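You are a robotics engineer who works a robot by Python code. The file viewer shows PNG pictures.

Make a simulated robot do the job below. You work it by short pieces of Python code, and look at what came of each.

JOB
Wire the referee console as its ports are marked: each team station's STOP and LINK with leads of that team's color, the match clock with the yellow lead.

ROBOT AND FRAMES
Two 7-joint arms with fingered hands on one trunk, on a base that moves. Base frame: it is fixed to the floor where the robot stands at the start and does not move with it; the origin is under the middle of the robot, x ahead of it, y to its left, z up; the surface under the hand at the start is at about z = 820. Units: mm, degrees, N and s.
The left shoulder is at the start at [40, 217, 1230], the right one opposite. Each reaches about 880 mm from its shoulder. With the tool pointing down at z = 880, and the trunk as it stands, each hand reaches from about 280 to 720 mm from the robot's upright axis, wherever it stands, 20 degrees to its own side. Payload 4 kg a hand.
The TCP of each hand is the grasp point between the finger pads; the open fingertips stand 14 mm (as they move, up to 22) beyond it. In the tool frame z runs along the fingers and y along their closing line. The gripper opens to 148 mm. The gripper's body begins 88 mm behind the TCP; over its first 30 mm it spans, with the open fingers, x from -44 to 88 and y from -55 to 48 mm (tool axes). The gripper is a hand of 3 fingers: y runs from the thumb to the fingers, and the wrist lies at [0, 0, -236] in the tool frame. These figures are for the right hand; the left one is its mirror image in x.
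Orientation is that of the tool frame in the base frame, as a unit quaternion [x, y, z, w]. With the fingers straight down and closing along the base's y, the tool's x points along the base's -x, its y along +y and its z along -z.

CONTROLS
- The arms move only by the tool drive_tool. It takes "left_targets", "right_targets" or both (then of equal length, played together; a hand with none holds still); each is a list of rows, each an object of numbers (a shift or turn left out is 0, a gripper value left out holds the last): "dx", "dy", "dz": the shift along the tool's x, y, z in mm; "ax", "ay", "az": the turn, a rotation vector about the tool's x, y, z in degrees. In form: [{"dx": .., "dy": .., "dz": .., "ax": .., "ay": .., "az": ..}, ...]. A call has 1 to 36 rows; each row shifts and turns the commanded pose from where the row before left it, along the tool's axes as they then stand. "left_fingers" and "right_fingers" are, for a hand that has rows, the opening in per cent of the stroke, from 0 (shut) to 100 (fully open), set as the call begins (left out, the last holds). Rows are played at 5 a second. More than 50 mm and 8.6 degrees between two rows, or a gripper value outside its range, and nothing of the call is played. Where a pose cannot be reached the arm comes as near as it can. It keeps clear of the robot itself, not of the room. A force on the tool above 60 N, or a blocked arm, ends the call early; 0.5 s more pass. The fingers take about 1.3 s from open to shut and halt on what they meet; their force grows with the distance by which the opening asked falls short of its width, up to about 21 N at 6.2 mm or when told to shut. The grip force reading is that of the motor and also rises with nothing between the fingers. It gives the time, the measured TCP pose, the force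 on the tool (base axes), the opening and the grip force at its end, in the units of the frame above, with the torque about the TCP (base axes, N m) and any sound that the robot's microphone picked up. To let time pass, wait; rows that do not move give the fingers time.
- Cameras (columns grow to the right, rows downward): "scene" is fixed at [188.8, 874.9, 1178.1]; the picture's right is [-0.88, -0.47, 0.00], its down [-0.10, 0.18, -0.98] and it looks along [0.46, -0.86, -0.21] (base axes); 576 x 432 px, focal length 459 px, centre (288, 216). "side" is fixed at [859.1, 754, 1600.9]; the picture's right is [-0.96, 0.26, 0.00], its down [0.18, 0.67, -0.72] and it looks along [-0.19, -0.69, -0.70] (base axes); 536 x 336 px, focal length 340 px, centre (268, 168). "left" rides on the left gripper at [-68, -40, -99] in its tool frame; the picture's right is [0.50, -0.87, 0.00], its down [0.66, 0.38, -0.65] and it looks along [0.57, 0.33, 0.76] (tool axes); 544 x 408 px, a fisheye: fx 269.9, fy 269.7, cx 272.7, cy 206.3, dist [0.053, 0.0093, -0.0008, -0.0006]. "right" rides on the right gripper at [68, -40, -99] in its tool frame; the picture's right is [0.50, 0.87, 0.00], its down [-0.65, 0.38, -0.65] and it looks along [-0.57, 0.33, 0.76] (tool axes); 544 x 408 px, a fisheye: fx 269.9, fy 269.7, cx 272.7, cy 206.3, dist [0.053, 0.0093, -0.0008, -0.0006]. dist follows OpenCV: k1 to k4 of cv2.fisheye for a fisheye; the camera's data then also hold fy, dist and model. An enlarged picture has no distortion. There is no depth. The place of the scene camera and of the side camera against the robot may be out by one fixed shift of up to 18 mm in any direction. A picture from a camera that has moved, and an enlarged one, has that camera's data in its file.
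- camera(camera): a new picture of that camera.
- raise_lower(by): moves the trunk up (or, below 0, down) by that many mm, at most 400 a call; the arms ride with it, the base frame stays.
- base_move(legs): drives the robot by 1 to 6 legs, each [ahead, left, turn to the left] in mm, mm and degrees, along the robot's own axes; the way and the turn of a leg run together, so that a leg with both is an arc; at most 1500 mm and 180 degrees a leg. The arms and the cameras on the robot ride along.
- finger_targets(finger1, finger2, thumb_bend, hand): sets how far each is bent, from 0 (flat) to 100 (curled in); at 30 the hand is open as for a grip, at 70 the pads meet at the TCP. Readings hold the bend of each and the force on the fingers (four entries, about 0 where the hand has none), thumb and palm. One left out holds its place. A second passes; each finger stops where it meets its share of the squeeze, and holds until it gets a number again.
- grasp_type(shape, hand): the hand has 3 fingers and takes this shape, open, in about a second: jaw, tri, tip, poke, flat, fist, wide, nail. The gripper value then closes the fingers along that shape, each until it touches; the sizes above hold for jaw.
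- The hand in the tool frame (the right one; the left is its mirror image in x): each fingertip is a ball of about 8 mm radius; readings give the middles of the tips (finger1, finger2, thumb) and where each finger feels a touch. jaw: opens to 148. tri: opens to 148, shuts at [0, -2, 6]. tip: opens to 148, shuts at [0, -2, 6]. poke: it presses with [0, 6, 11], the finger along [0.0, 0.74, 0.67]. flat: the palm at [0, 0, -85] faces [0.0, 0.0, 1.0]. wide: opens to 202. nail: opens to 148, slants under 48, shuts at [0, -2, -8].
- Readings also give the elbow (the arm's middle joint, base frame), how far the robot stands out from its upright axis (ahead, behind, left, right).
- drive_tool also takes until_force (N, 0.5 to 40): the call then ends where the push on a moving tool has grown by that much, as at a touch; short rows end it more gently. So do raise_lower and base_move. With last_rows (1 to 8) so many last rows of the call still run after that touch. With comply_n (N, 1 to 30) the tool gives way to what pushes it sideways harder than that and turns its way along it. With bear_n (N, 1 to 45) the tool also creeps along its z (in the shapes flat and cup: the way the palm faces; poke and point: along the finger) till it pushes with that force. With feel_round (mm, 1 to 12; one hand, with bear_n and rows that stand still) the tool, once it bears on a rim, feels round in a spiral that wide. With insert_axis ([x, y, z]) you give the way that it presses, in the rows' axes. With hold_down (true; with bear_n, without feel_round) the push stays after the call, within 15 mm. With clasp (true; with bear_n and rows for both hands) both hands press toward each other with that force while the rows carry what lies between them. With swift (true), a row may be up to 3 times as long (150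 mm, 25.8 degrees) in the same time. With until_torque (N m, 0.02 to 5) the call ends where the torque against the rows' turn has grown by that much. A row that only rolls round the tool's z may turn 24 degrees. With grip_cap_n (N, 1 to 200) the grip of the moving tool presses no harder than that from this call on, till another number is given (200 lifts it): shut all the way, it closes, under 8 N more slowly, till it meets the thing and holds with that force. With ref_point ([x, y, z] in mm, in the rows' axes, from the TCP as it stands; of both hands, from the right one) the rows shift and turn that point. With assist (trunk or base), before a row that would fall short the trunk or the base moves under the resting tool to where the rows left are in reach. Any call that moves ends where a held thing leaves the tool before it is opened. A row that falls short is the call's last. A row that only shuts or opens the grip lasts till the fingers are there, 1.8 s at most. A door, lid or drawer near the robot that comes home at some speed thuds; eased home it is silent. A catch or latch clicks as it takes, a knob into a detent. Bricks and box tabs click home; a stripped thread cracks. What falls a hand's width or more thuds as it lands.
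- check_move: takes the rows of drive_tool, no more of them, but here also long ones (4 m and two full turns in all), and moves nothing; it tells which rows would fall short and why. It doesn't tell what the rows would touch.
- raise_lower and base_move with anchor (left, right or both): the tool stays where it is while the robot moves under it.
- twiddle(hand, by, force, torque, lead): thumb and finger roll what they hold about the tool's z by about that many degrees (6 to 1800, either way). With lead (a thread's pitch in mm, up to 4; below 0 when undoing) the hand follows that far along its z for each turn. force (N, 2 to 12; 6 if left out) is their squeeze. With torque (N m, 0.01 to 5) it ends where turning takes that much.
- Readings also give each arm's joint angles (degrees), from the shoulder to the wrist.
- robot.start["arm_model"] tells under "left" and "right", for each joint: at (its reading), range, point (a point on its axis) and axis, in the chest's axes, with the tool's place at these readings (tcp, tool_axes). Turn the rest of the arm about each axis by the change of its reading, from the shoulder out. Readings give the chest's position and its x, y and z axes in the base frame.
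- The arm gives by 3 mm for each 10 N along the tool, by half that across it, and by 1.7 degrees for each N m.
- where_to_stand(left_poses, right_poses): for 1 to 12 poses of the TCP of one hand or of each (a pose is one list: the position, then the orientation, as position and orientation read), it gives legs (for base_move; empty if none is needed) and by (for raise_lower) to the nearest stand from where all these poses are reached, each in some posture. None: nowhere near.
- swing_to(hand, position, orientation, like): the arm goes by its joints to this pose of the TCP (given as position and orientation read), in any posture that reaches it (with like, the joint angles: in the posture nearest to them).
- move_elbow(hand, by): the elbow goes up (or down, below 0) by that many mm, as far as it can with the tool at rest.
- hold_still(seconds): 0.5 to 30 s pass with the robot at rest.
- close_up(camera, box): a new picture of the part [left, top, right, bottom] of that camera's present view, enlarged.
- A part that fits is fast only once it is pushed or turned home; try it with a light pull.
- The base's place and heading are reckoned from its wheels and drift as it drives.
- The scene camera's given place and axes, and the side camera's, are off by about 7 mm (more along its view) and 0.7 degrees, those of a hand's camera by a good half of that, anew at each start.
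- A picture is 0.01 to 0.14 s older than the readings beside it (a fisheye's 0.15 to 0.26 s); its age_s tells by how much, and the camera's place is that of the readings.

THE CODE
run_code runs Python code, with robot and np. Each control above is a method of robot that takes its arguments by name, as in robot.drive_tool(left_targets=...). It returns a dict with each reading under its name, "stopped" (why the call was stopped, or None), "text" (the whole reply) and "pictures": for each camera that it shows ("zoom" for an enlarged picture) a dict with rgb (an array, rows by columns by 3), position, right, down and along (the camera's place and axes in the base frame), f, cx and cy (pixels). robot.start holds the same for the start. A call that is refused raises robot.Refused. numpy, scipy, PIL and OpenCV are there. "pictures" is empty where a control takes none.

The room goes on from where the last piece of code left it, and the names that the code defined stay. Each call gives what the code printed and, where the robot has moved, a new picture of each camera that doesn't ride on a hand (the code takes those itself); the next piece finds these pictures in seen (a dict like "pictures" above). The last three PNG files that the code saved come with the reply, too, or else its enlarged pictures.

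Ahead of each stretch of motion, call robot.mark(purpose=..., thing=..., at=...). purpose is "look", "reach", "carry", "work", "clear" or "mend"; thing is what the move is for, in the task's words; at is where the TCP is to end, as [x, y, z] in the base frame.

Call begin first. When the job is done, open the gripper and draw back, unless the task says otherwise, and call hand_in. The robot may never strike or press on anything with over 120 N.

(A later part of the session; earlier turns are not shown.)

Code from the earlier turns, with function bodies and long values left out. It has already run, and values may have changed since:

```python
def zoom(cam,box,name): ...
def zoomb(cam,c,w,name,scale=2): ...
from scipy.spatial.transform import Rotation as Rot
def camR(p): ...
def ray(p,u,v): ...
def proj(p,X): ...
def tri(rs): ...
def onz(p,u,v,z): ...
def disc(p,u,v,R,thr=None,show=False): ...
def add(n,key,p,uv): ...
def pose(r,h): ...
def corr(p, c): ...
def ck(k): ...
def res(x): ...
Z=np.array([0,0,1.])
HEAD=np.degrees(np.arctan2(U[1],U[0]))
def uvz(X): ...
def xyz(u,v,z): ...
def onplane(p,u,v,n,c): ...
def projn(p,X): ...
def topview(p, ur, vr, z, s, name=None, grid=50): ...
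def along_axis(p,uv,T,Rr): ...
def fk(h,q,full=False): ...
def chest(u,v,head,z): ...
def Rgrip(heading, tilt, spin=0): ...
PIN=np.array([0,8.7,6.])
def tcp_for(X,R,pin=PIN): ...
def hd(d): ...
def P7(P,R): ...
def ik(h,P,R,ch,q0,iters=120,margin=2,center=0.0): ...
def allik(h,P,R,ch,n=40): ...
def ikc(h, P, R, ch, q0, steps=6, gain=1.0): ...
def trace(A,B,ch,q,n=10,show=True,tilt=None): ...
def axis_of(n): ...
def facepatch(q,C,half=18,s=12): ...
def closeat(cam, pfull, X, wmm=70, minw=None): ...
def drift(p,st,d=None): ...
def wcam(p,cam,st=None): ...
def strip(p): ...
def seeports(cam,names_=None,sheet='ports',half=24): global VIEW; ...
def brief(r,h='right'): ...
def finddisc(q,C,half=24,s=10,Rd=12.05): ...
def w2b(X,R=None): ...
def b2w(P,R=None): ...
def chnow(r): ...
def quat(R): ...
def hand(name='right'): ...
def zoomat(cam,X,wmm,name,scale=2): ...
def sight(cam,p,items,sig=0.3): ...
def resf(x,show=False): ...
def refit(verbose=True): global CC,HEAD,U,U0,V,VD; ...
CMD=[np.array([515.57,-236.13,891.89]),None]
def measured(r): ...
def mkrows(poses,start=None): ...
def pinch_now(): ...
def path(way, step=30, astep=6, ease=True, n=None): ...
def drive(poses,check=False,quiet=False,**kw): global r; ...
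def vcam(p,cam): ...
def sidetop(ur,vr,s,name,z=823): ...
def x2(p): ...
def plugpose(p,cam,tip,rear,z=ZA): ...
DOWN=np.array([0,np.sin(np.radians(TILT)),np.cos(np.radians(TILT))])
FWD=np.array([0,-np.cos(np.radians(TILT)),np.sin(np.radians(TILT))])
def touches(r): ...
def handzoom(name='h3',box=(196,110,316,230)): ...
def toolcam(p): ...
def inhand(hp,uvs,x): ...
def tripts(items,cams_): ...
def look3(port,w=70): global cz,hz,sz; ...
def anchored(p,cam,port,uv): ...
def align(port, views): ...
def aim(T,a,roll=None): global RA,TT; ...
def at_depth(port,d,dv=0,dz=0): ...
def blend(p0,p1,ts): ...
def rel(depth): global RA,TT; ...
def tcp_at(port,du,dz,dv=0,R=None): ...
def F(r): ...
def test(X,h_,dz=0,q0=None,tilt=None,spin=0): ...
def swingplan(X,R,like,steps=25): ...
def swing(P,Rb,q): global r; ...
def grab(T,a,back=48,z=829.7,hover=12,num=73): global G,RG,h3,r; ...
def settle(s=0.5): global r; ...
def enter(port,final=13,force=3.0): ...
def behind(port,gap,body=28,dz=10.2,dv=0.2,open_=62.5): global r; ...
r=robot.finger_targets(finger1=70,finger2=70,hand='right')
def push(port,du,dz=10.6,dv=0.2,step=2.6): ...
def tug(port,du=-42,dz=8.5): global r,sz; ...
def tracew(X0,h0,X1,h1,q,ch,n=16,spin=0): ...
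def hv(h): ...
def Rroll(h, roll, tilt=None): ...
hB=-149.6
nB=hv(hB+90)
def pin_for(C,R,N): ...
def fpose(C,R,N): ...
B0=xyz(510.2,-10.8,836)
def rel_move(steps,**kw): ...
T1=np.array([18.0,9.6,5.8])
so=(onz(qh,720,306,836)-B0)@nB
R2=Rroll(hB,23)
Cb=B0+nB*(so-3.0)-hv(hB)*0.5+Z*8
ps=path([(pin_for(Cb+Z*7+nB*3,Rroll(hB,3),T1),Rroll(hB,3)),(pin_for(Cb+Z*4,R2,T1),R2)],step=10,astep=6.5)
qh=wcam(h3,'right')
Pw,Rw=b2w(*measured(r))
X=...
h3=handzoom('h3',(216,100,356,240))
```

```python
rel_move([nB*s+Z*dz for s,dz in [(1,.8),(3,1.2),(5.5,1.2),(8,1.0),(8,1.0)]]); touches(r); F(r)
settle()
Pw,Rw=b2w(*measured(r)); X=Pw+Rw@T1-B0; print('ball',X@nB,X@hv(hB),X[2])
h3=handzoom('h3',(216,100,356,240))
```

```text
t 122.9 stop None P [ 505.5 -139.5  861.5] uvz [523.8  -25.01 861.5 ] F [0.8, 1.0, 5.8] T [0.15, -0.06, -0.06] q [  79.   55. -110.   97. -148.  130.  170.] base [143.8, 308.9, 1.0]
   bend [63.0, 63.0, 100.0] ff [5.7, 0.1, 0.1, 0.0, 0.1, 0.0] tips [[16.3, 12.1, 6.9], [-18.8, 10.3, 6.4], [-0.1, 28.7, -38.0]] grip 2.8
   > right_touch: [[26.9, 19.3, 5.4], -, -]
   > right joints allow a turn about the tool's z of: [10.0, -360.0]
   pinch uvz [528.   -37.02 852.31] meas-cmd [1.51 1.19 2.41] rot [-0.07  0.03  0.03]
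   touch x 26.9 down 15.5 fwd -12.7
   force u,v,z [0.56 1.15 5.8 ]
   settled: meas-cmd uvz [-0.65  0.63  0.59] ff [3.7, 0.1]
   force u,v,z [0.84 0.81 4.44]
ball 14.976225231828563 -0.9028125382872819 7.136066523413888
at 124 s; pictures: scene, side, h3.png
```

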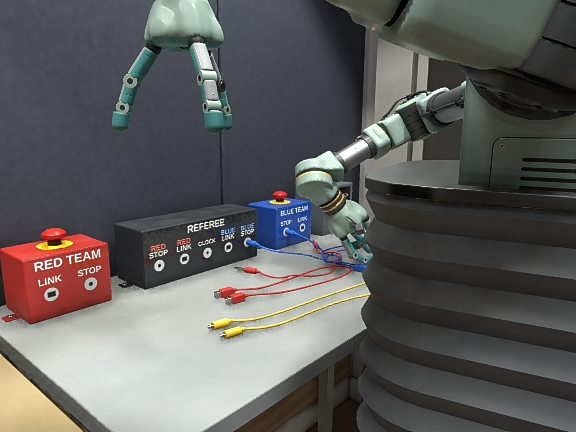

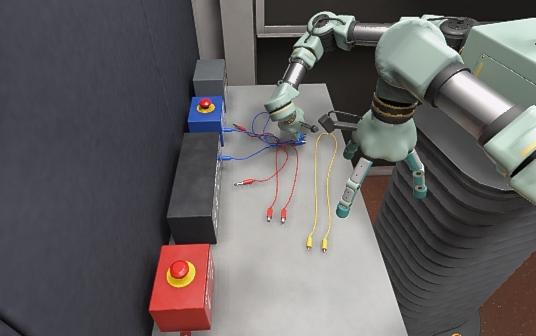

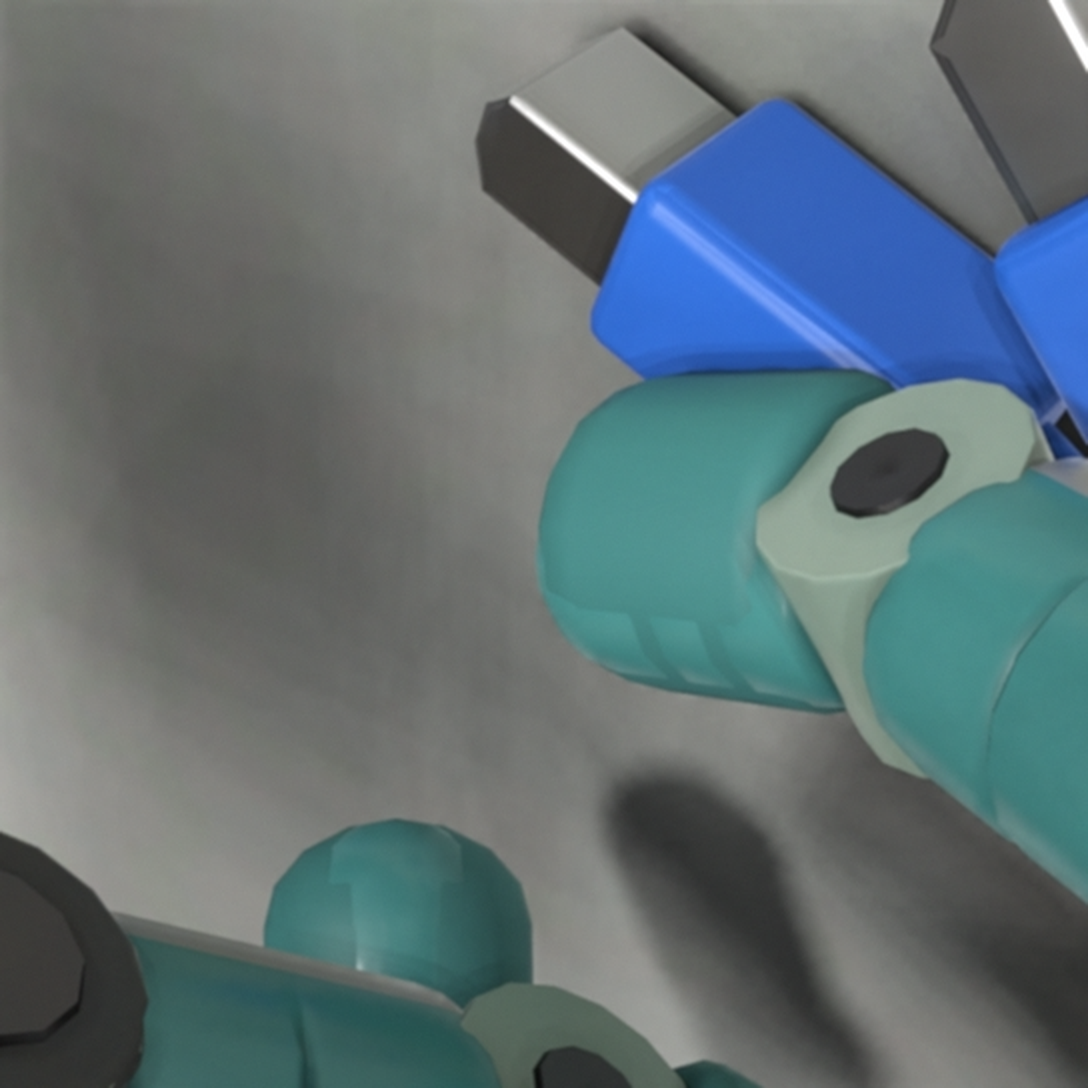

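```python
qh=wcam(h3,'right')
# front face of the body lies in the plane a=const; intersect the corner rays with it
aB=hv(hB)
for a0 in (13.0,14.0):
    for k,c in {'fo':(586,326),'fi':(650,183),'bi':(778,94)}.items():
        X=onplane(qh,*c,aB,B0@aB+a0)-B0; print(a0,k,round(X@nB,1),round(X[2]+16.5,1))
Pw,Rw=b2w(*measured(r)); X=Pw+Rw@np.array(r['right_touch'][0])-B0; print('touch',X@nB,X@aB,X[2]+16.5, r['right_touch'],r['right_fingertips'])
m3=zoomat('side',xyz(512,-14,830),110,'m3')
```

```text
13.0 fo 8.5 18.7
13.0 fi -3.8 19.3
13.0 bi -4.5 6.3
14.0 fo 10.9 16.1
14.0 fi -1.7 16.8
14.0 bi -2.4 3.3
touch 12.307793710731966 -5.224230591249697 16.875532577877493 [[23.1, 16.1, 7.6], None, None] [[15.7, 10.3, 6.4], [-18.8, 10.3, 6.4], [-0.1, 28.7, -38.0]]
at 124 s; pictures: m3.png
```

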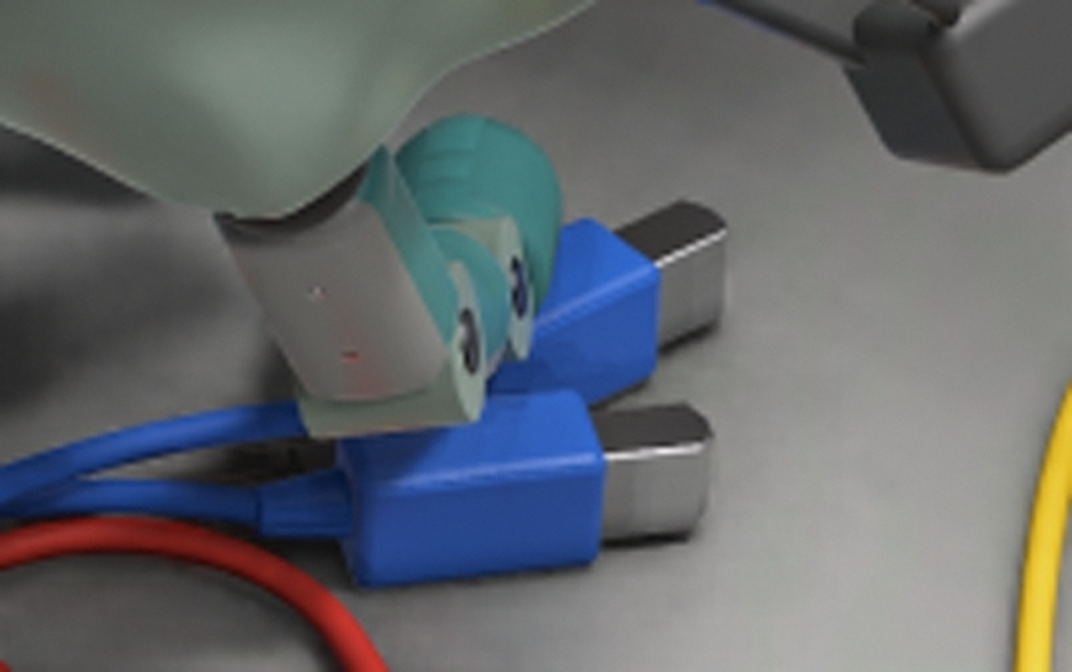

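```python
import re, ast
def cmtips(row):
    c=robot.check_move(right_targets=[row]); l=[x for x in c['text'].split('\n') if 'fingertips' in x]
    return np.array(ast.literal_eval(l[0][l[0].index('[['):])) if l else None
def truecmd(n=8,apply=True):
    rg=np.random.default_rng(1); D=[];Y=[]
    for i in range(n):
        d=rg.uniform(-1,1,3)*[40,40,20]+[0,0,-40]
        y=cmtips(dict(dx=float(d[0]),dy=float(d[1]),dz=float(d[2])))
        if y is not None: D.append(d);Y.append(y)
    D=np.array(D);Y=np.array(Y); tp=np.array(r['right_fingertips']); R=CMD[1]
    Ps=Y-(D[:,None,:]+tp[None])@R.T
    P=Ps.mean((0,1)); print('   true cmd - CMD',np.round(P-CMD[0],2),'per tip',np.round(Ps.mean(0)-P,2).tolist(),'sd',Ps.std(0).mean().round(2))
    if apply: CMD[0]=P
    return P
print(robot.check_move(right_targets=[dict(dx=0)]).keys())
P=truecmd(apply=False)
print(measured(r)[0]-P)
```

```text
dict_keys(['stopped', 'text', 'every row is in reach', 'right fingertips at the last pose, as now bent (base frame)', 'pictures'])
   true cmd - CMD [-0.39  0.73 -0.19] per tip [[-0.13, 0.16, 0.26], [-0.09, -0.11, 0.52], [0.22, -0.05, -0.78]] sd 0.28
[-0.1   0.02  0.78]
at 124 s; pictures: scene, side
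```

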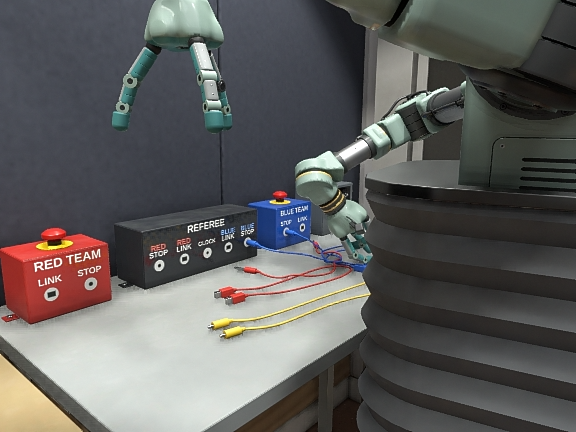

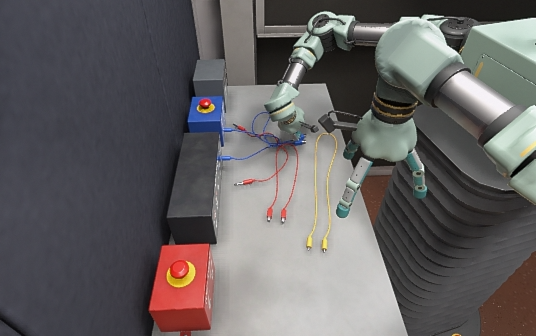

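```python
CMD[0]=P
R4=Rroll(hB,-10)
PV=B0+nB*10.7+aB*6-Z*16.5      # pivot edge on the table
def ballX(x,z,R=R4): return pin_for(PV+nB*x+Z*z,R,T1)
Rm_=Rroll(hB,10)
ps=path([(ballX(-3,31,Rm_),Rm_),(ballX(-20,29),R4),(ballX(-22,24),R4),(ballX(-22,19.5),R4)],step=7,astep=6.5)
print(len(ps),[np.round([(b2w(*p)[0]+b2w(*p)[1]@T1-PV)@nB,(b2w(*p)[0]+b2w(*p)[1]@T1-PV)[2]],1).tolist() for p in ps])
drive(ps); touches(r); settle()
h3=handzoom('h3',(196,110,336,250)); m3=zoomat('side',xyz(512,-14,830),110,'m3')
```

```text
9 [[2.8, 25.4], [0.4, 28.4], [-2.7, 30.8], [-7.0, 31.9], [-12.8, 31.4], [-17.9, 30.0], [-21.0, 27.5], [-22.0, 22.8], [-22.0, 19.5]]
t 126.0 stop None P [ 491.2 -123.6  846.7] uvz [506.35 -12.64 846.7 ] F [0.1, -0.3, 0.9] T [0.01, 0.01, -0.02] q [  73.   59. -101.   84. -124.  121.  143.] base [143.7, 308.8, 1.0]
   bend [63.0, 63.0, 100.0] ff [0.4, 0.0, 0.0, 0.0, 0.1, 0.1] tips [[18.8, 9.8, 6.0], [-18.8, 10.3, 6.4], [-0.1, 28.7, -38.0]] grip 0.2
   > right_touch: [[22.7, 16.8, 9.1], -, -]
   > right joints allow a turn about the tool's z of: [30.0, -320.0]
   pinch uvz [506.4  -19.61 836.75] meas-cmd [-1.04  0.54  0.55] rot [-0.17  0.33 -0.16]
   touch x 22.7 down 17.1 fwd -8.5
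   settled: meas-cmd uvz [-1.11  0.4   0.55] ff [0.4, 0.0]
   force u,v,z [-0.11 -0.57  0.6 ]
at 127 s; pictures: scene, side, h3.png, m3.png
```

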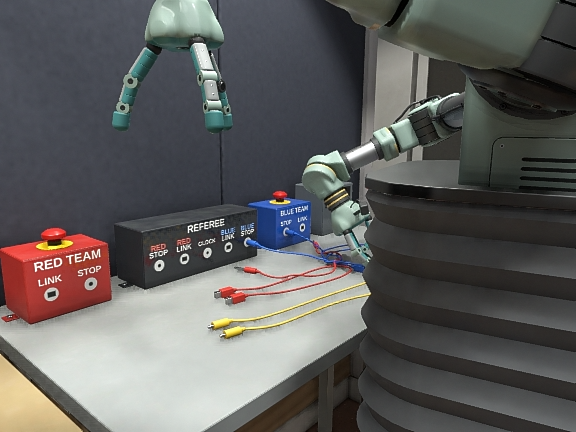

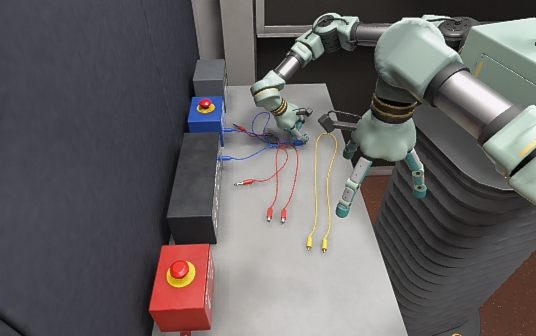

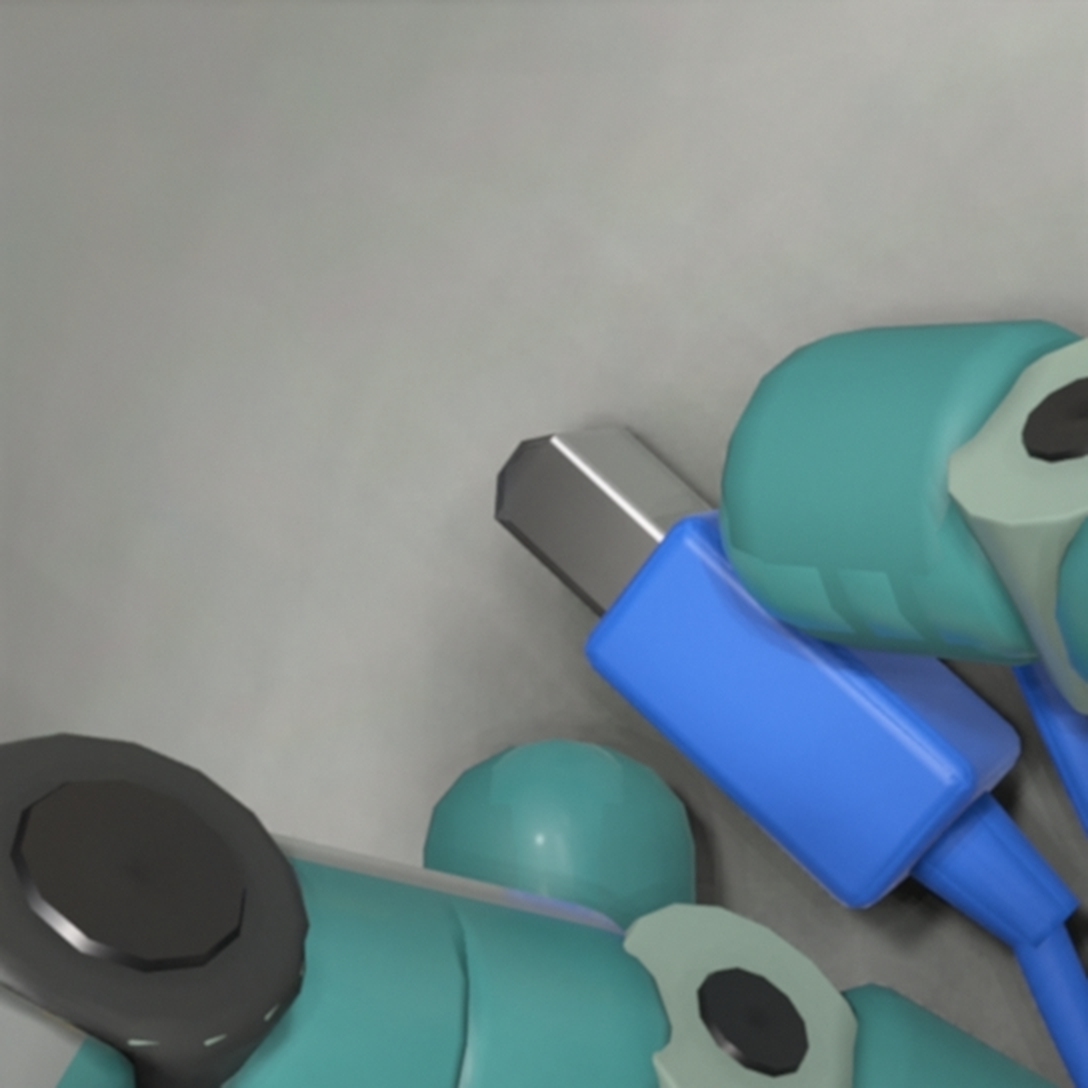

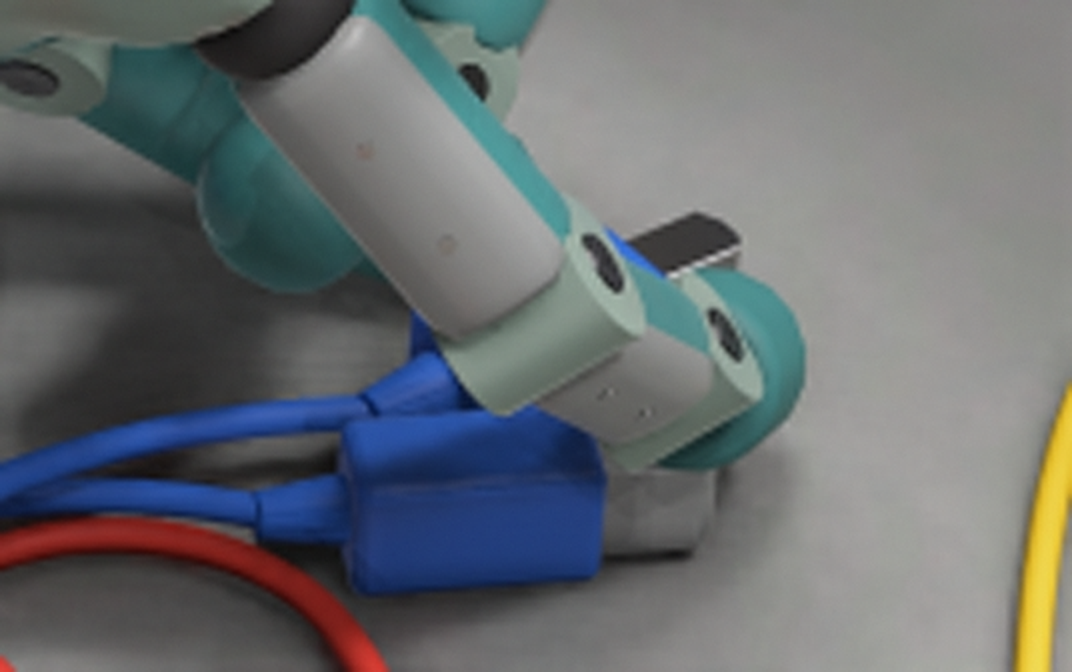

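```python
def bp(x,z,R=R4): return w2b(ballX(x,z,R)-R@PIN,R)
drive([bp(x,z) for x,z in [(-20,19.7),(-17.5,20.8),(-15,21.7),(-12.5,22.2)]]); touches(r); settle()
h3=handzoom('h3',(196,110,336,250)); m3=zoomat('side',xyz(512,-14,830),110,'m3')
```

```text
t 128.7 stop None P [ 493.4 -132.3  848.2] uvz [510.41 -20.65 848.2 ] F [-0.1, 0.4, 0.5] T [0.01, 0.03, -0.01] q [  74.   60. -101.   82. -124.  121.  141.] base [143.7, 308.8, 1.0]
   bend [63.0, 63.0, 100.0] ff [0.1, 0.0, 0.0, 0.1, 0.1, 0.0] tips [[17.9, 9.6, 6.0], [-18.8, 10.3, 6.4], [-0.1, 28.7, -38.0]] grip 0.1
   > right joints allow a turn about the tool's z of: [50.0, -320.0]
   pinch uvz [511.09 -27.93 838.32] meas-cmd [-1.19  0.45 -0.57] rot [-0.18  0.31 -0.17]
   settled: meas-cmd uvz [-1.24  0.17 -0.57] ff [0.1, 0.0]
   force u,v,z [-0.16 -0.29  0.37]
at 129 s; pictures: scene, side, h3.png, m3.png
```

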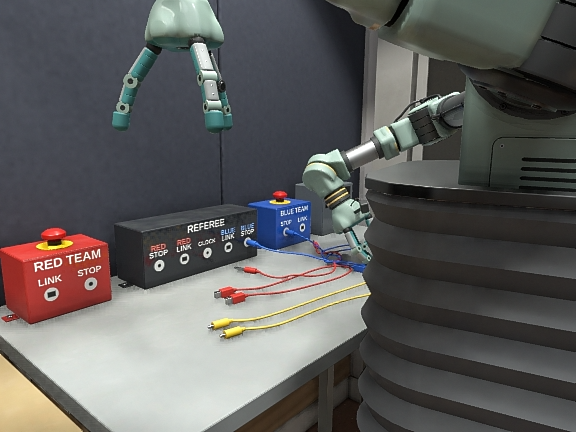

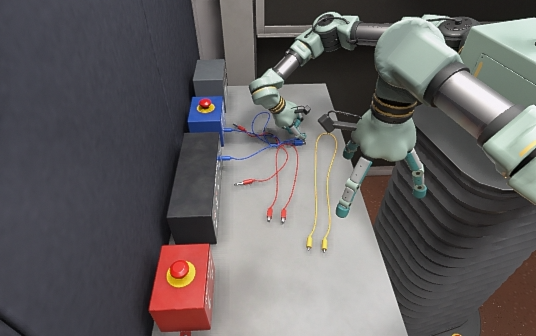

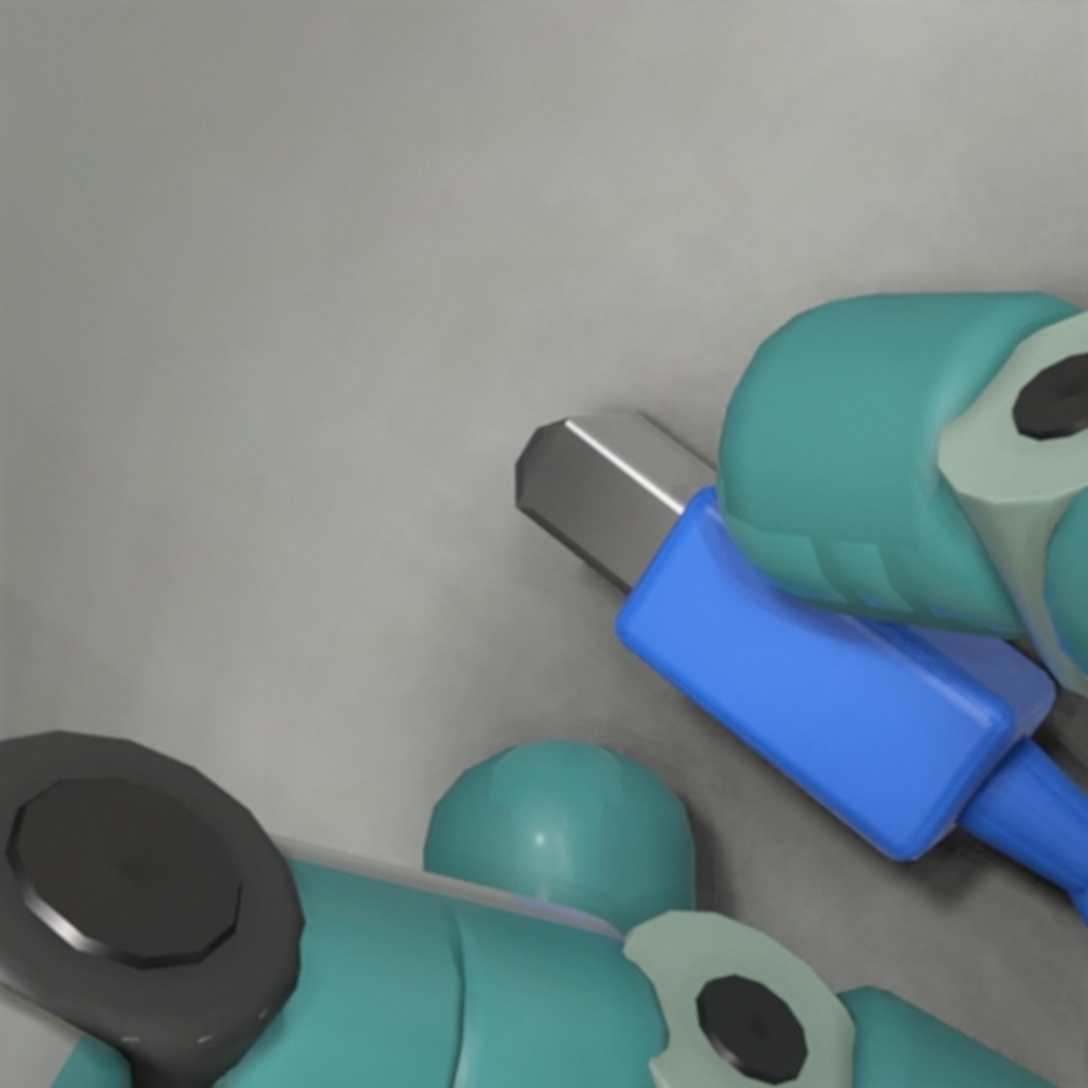

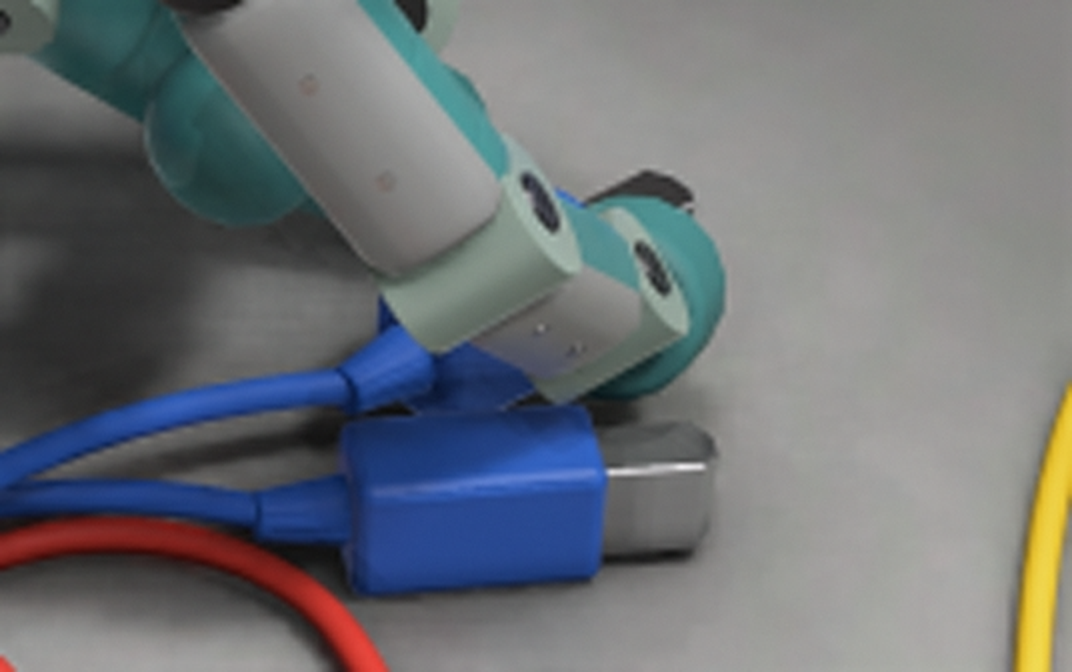

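```python
from scipy.optimize import least_squares
def fitbox(obs,x0,dims=(13.3,6.4,8.1)):
    # obs: list of (camera, (sa,sl,sz), px); corner signs along axis, left, up
    def corner(x,s):
        R=Rot.from_euler('z',HEAD+x[3],degrees=True)*Rot.from_euler('y',x[4],degrees=True)*Rot.from_euler('x',x[5],degrees=True)
        return xyz(*x[:3])+R.apply(np.array(s)*dims)
    def res_(x):
        e=[]
        for q_,s,px in obs:
            o,d=ray(q_,*px); e+=list(np.cross(corner(x,s)-o,d))
        low=min(corner(x,(a_,b_,c_))[2] for a_ in(1,-1) for b_ in(1,-1) for c_ in(1,-1))
        return e+[(low-819.7)*0.7,x[4]*0.1]
    s=least_squares(res_,x0); print('centre',s.x[:3].round(1),'head %.1f pitch %.1f roll %.1f'%tuple(s.x[3:]),'rms',np.sqrt(np.mean(s.fun**2)).round(2)); return s.x
qh=wcam(h3,'right')
x=fitbox([(qh,(1,1,1),(613,628)),(qh,(1,-1,1),(703,486)),(qh,(-1,1,1),(903,865)),(qh,(-1,-1,1),(1015,716)),(qh,(-1,-1,-1),(1059,690))],[515,-20,828,-145,0,0])
print((xyz(*x[:3])-B0)@nB,(xyz(*x[:3])-B0)@aB)
```

```text
centre [514.1 -19.5 827.9] head -144.5 pitch 0.6 roll 2.7 rms 0.22
9.497589367842725 1.086118961017413
at 129 s; pictures: none, as the robot has not moved
```

```python
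Pw,Rw=b2w(*CMD); b0=Pw+Rw@T1; print(uvz(b0))
n1=hv(-52); R5=Rroll(-141,-5); R6=Rroll(-138,0)
b1=b0+n1*10-hv(-142)*2; b1[2]=819.5+18
b2=b0+n1*17-hv(-142)*3.5; b2[2]=819.5+14
ps=path([(pin_for(b1,R5,T1),R5),(pin_for(b2,R6,T1),R6)],step=4.5,astep=4)
print(len(ps)); drive(ps); touches(r); settle()
h3=handzoom('h3',(196,110,336,250)); m3=zoomat('side',xyz(520,-24,830),110,'m3')
```

```text
[504.11 -12.28 841.7 ]
6
t 131.0 stop None P [ 509.5 -144.6  843.5] uvz [528.82 -29.11 843.5 ] F [-1.2, -0.7, 0.0] T [0.0, 0.01, -0.01] q [  76.   57. -106.   88. -136.  121.  144.] base [143.7, 308.8, 1.0]
   bend [63.0, 63.0, 100.0] ff [0.5, 0.0, 0.0, 0.1, 0.0, 0.0] tips [[16.7, 11.5, 4.8], [-18.8, 10.3, 6.4], [-0.1, 28.7, -38.0]] grip 0.4
   > right_touch: [[37.6, 28.5, -10.3], -, -]
   > right joints allow a turn about the tool's z of: [40.0, -320.0]
   pinch uvz [530.66 -37.65 833.26] meas-cmd [ 1.87 -0.57 -0.57] rot [-0.12  0.26 -0.04]
   touch x 37.6 down 7.9 fwd -29.3
   settled: meas-cmd uvz [ 1.99 -0.07 -0.54] ff [0.1, 0.1]
   force u,v,z [ 0.18  0.01 -0.14]
at 132 s; pictures: scene, side, h3.png, m3.png
```

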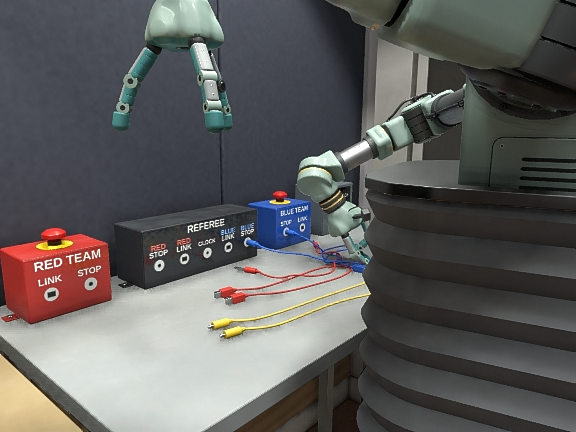

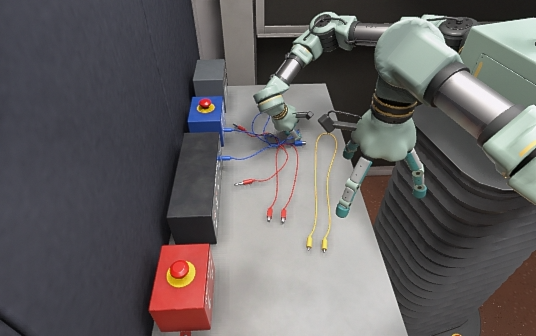

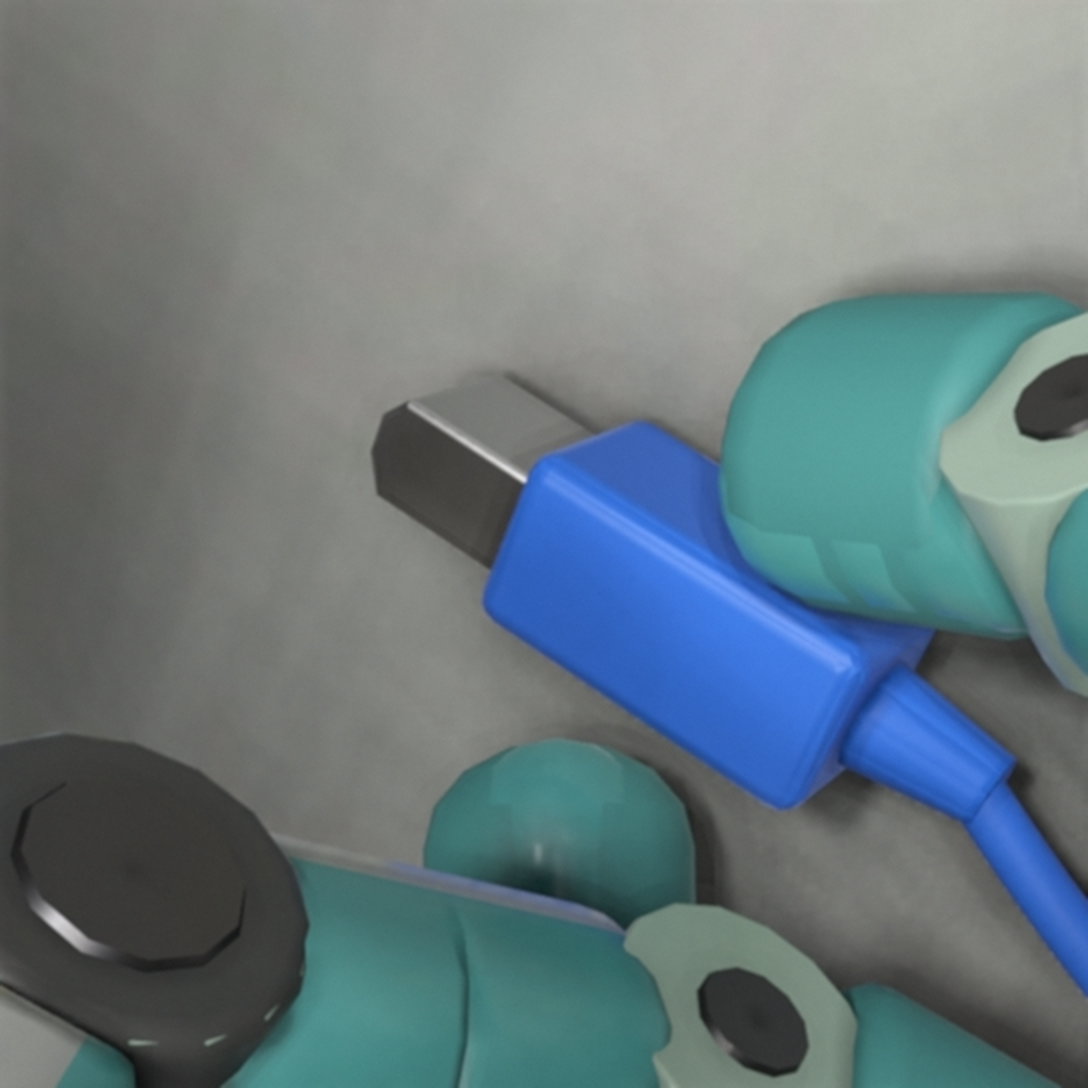

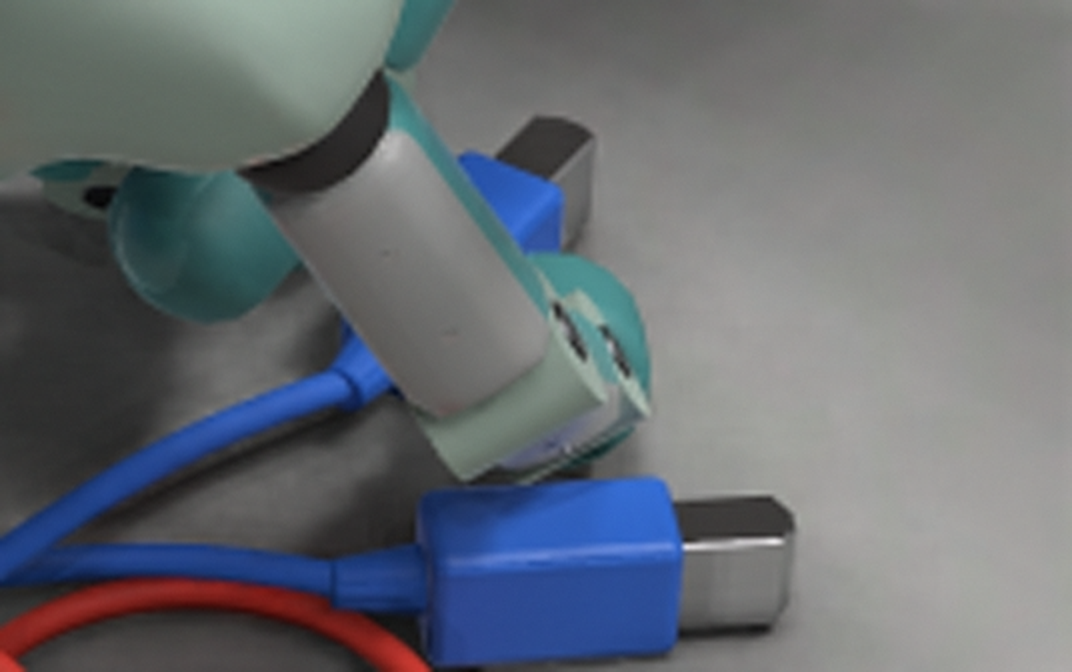

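```python
qh=wcam(h3,'right')
x=fitbox([(qh,(1,1,1),(480,608)),(qh,(1,-1,1),(537,461)),(qh,(1,-1,-1),(647,416)),(qh,(-1,1,1),(787,814)),(qh,(-1,-1,1),(862,665))],[525,-35,828,-135,0,0])
def intool(X):
    Pw,Rw=b2w(*measured(r)); t=Rw.T@(X-Pw-Rw@PIN); print('   rel pinch: x %.1f down %.1f fwd %.1f'%(t[0],t@DOWN,t@FWD)); return t
t=intool(xyz(*x[:3]))
truecmd(apply=False); print(uvz(pinch_now()[0]))
```

```text
centre [527.6 -36.1 827.5] head -126.2 pitch 0.3 roll 0.0 rms 0.22
   rel pinch: x 3.2 down 5.8 fwd 1.3
   true cmd - CMD [-0.07 -0.35  0.01] per tip [[-0.67, -0.25, 0.24], [0.37, -0.06, 0.29], [0.3, 0.32, -0.53]] sd 0.26
[528.75 -37.47 833.85]
at 132 s; pictures: scene, side
```

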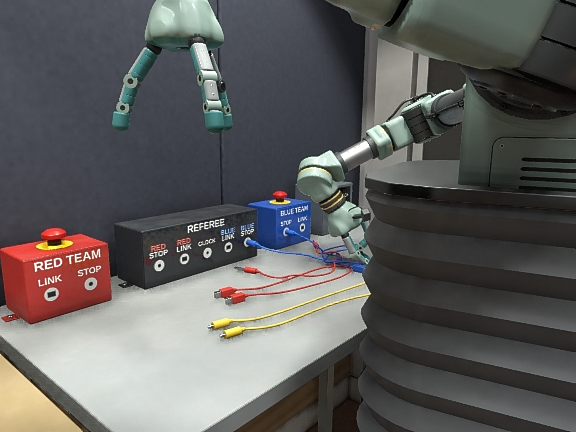

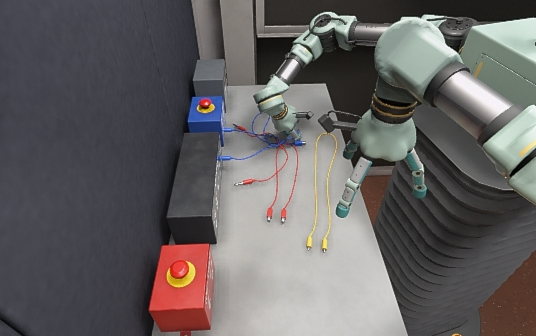

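```python
robot.mark(purpose='work',thing='blue LINK lead plug (roll it flat)',at=list(map(float,CMD[0])))
r=robot.finger_targets(finger1=66.7,finger2=66.7,hand='right'); brief(r); touches(r)
h3=handzoom('h3',(196,110,336,250))
```

```text
t 133.2 stop None P [ 509.5 -144.6  843.5] uvz [528.82 -29.11 843.5 ] F [0.5, -0.2, -0.1] T [0.0, 0.03, 0.0] q [  76.   57. -106.   88. -136.  121.  144.] base [143.7, 308.8, 1.0]
   bend [66.0, 66.0, 100.0] ff [2.7, 2.6, 0.1, 0.0, 0.1, 0.0] tips [[13.3, 7.3, 5.3], [-12.9, 8.1, 6.9], [-0.1, 28.7, -38.0]] grip 2.6
   > right_touch: [[7.4, 8.6, 5.4], [-6.8, 6.9, 6.0], -]
   touch x 7.4 down 9.4 fwd -3.9
   touch x -6.8 down 8.9 fwd -2.2
at 133 s; pictures: scene, side, h3.png
```

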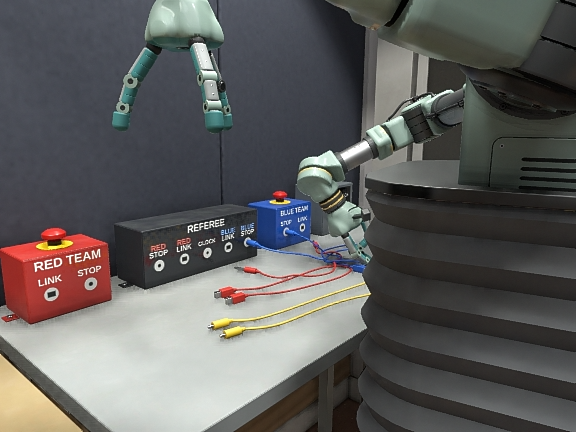

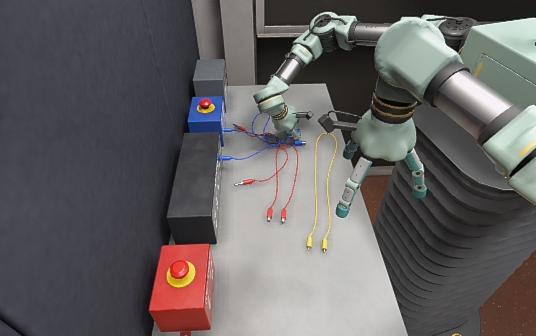

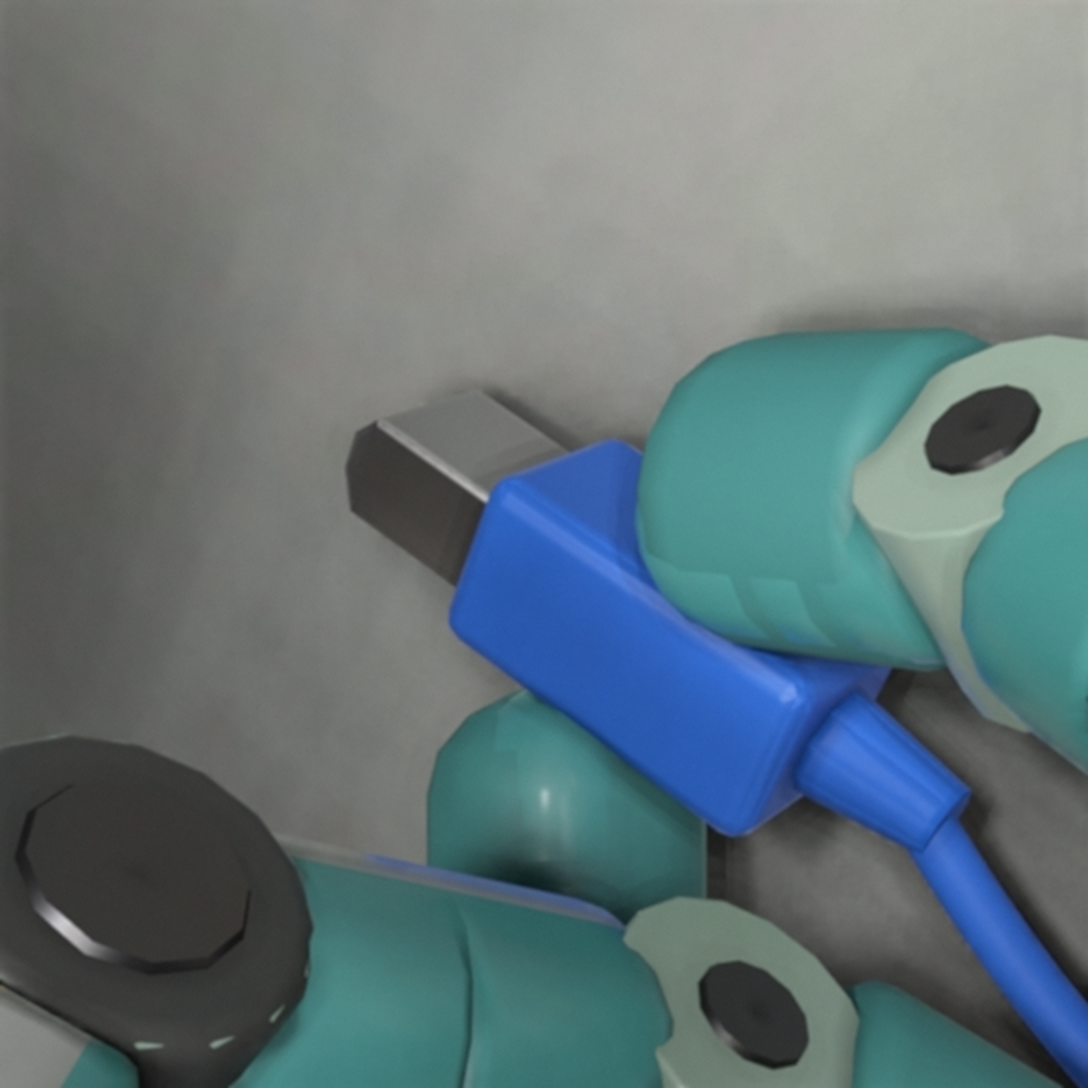

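```python
qh=wcam(h3,'right')
x=fitbox([(qh,(1,1,1),(446,626)),(qh,(1,-1,1),(500,480)),(qh,(1,-1,-1),(618,436)),(qh,(-1,1,1),(735,841)),(qh,(-1,-1,1),(803,692))],[525,-35,828,-135,0,0]); intool(xyz(*x[:3]))
hP=x[3]; aP=hv(hP); nP=hv(hP+90)
Xp,Rp=pinch_now(); PV=Xp+nP*7; PV[2]=819.8
def about(pose,C,axis,ang):
    Pw,Rw=b2w(*pose); Q=Rot.from_rotvec(axis*np.radians(ang)).as_matrix(); return w2b(C+Q@(Pw-C),Q@Rw)
P0=tuple(CMD)
drive([about(P0,PV,aP,-a_) for a_ in (4,10,16,21.5,25,26)]); touches(r); F(r)
h3=handzoom('h3',(196,110,336,250)); m3=zoomat('side',xyz(528,-36,830),110,'m3')
```

```text
centre [528.7 -39.2 828.3] head -126.8 pitch 3.0 roll -1.2 rms 0.24
   rel pinch: x 0.2 down 5.0 fwd 2.4
t 135.0 stop None P [ 517.9 -152.7  843.9] uvz [538.8  -35.16 843.9 ] F [0.3, 0.3, 0.5] T [0.01, -0.01, -0.01] q [  76.   48. -113.   57. -121.  130.  103.] base [143.7, 308.8, 1.0]
   bend [66.0, 66.0, 100.0] ff [3.0, 3.0, 0.1, 0.0, 0.0, 0.0] tips [[13.7, 6.9, 6.3], [-13.2, 7.3, 6.9], [-0.1, 28.7, -38.0]] grip 2.4
   > right_touch: [[7.6, 8.0, 6.2], [-7.0, 7.1, 7.2], -]
   > right joints allow a turn about the tool's z of: [90.0, -270.0]
   pinch uvz [536.06 -41.08 834.62] meas-cmd [ 1.89  0.15 -0.85] rot [-0.25  0.    0.12]
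   touch x 7.6 down 9.7 fwd -3.0
   touch x -7.0 down 10.0 fwd -1.7
   force u,v,z [0.23 0.36 0.5 ]
at 135 s; pictures: scene, side, h3.png, m3.png
```

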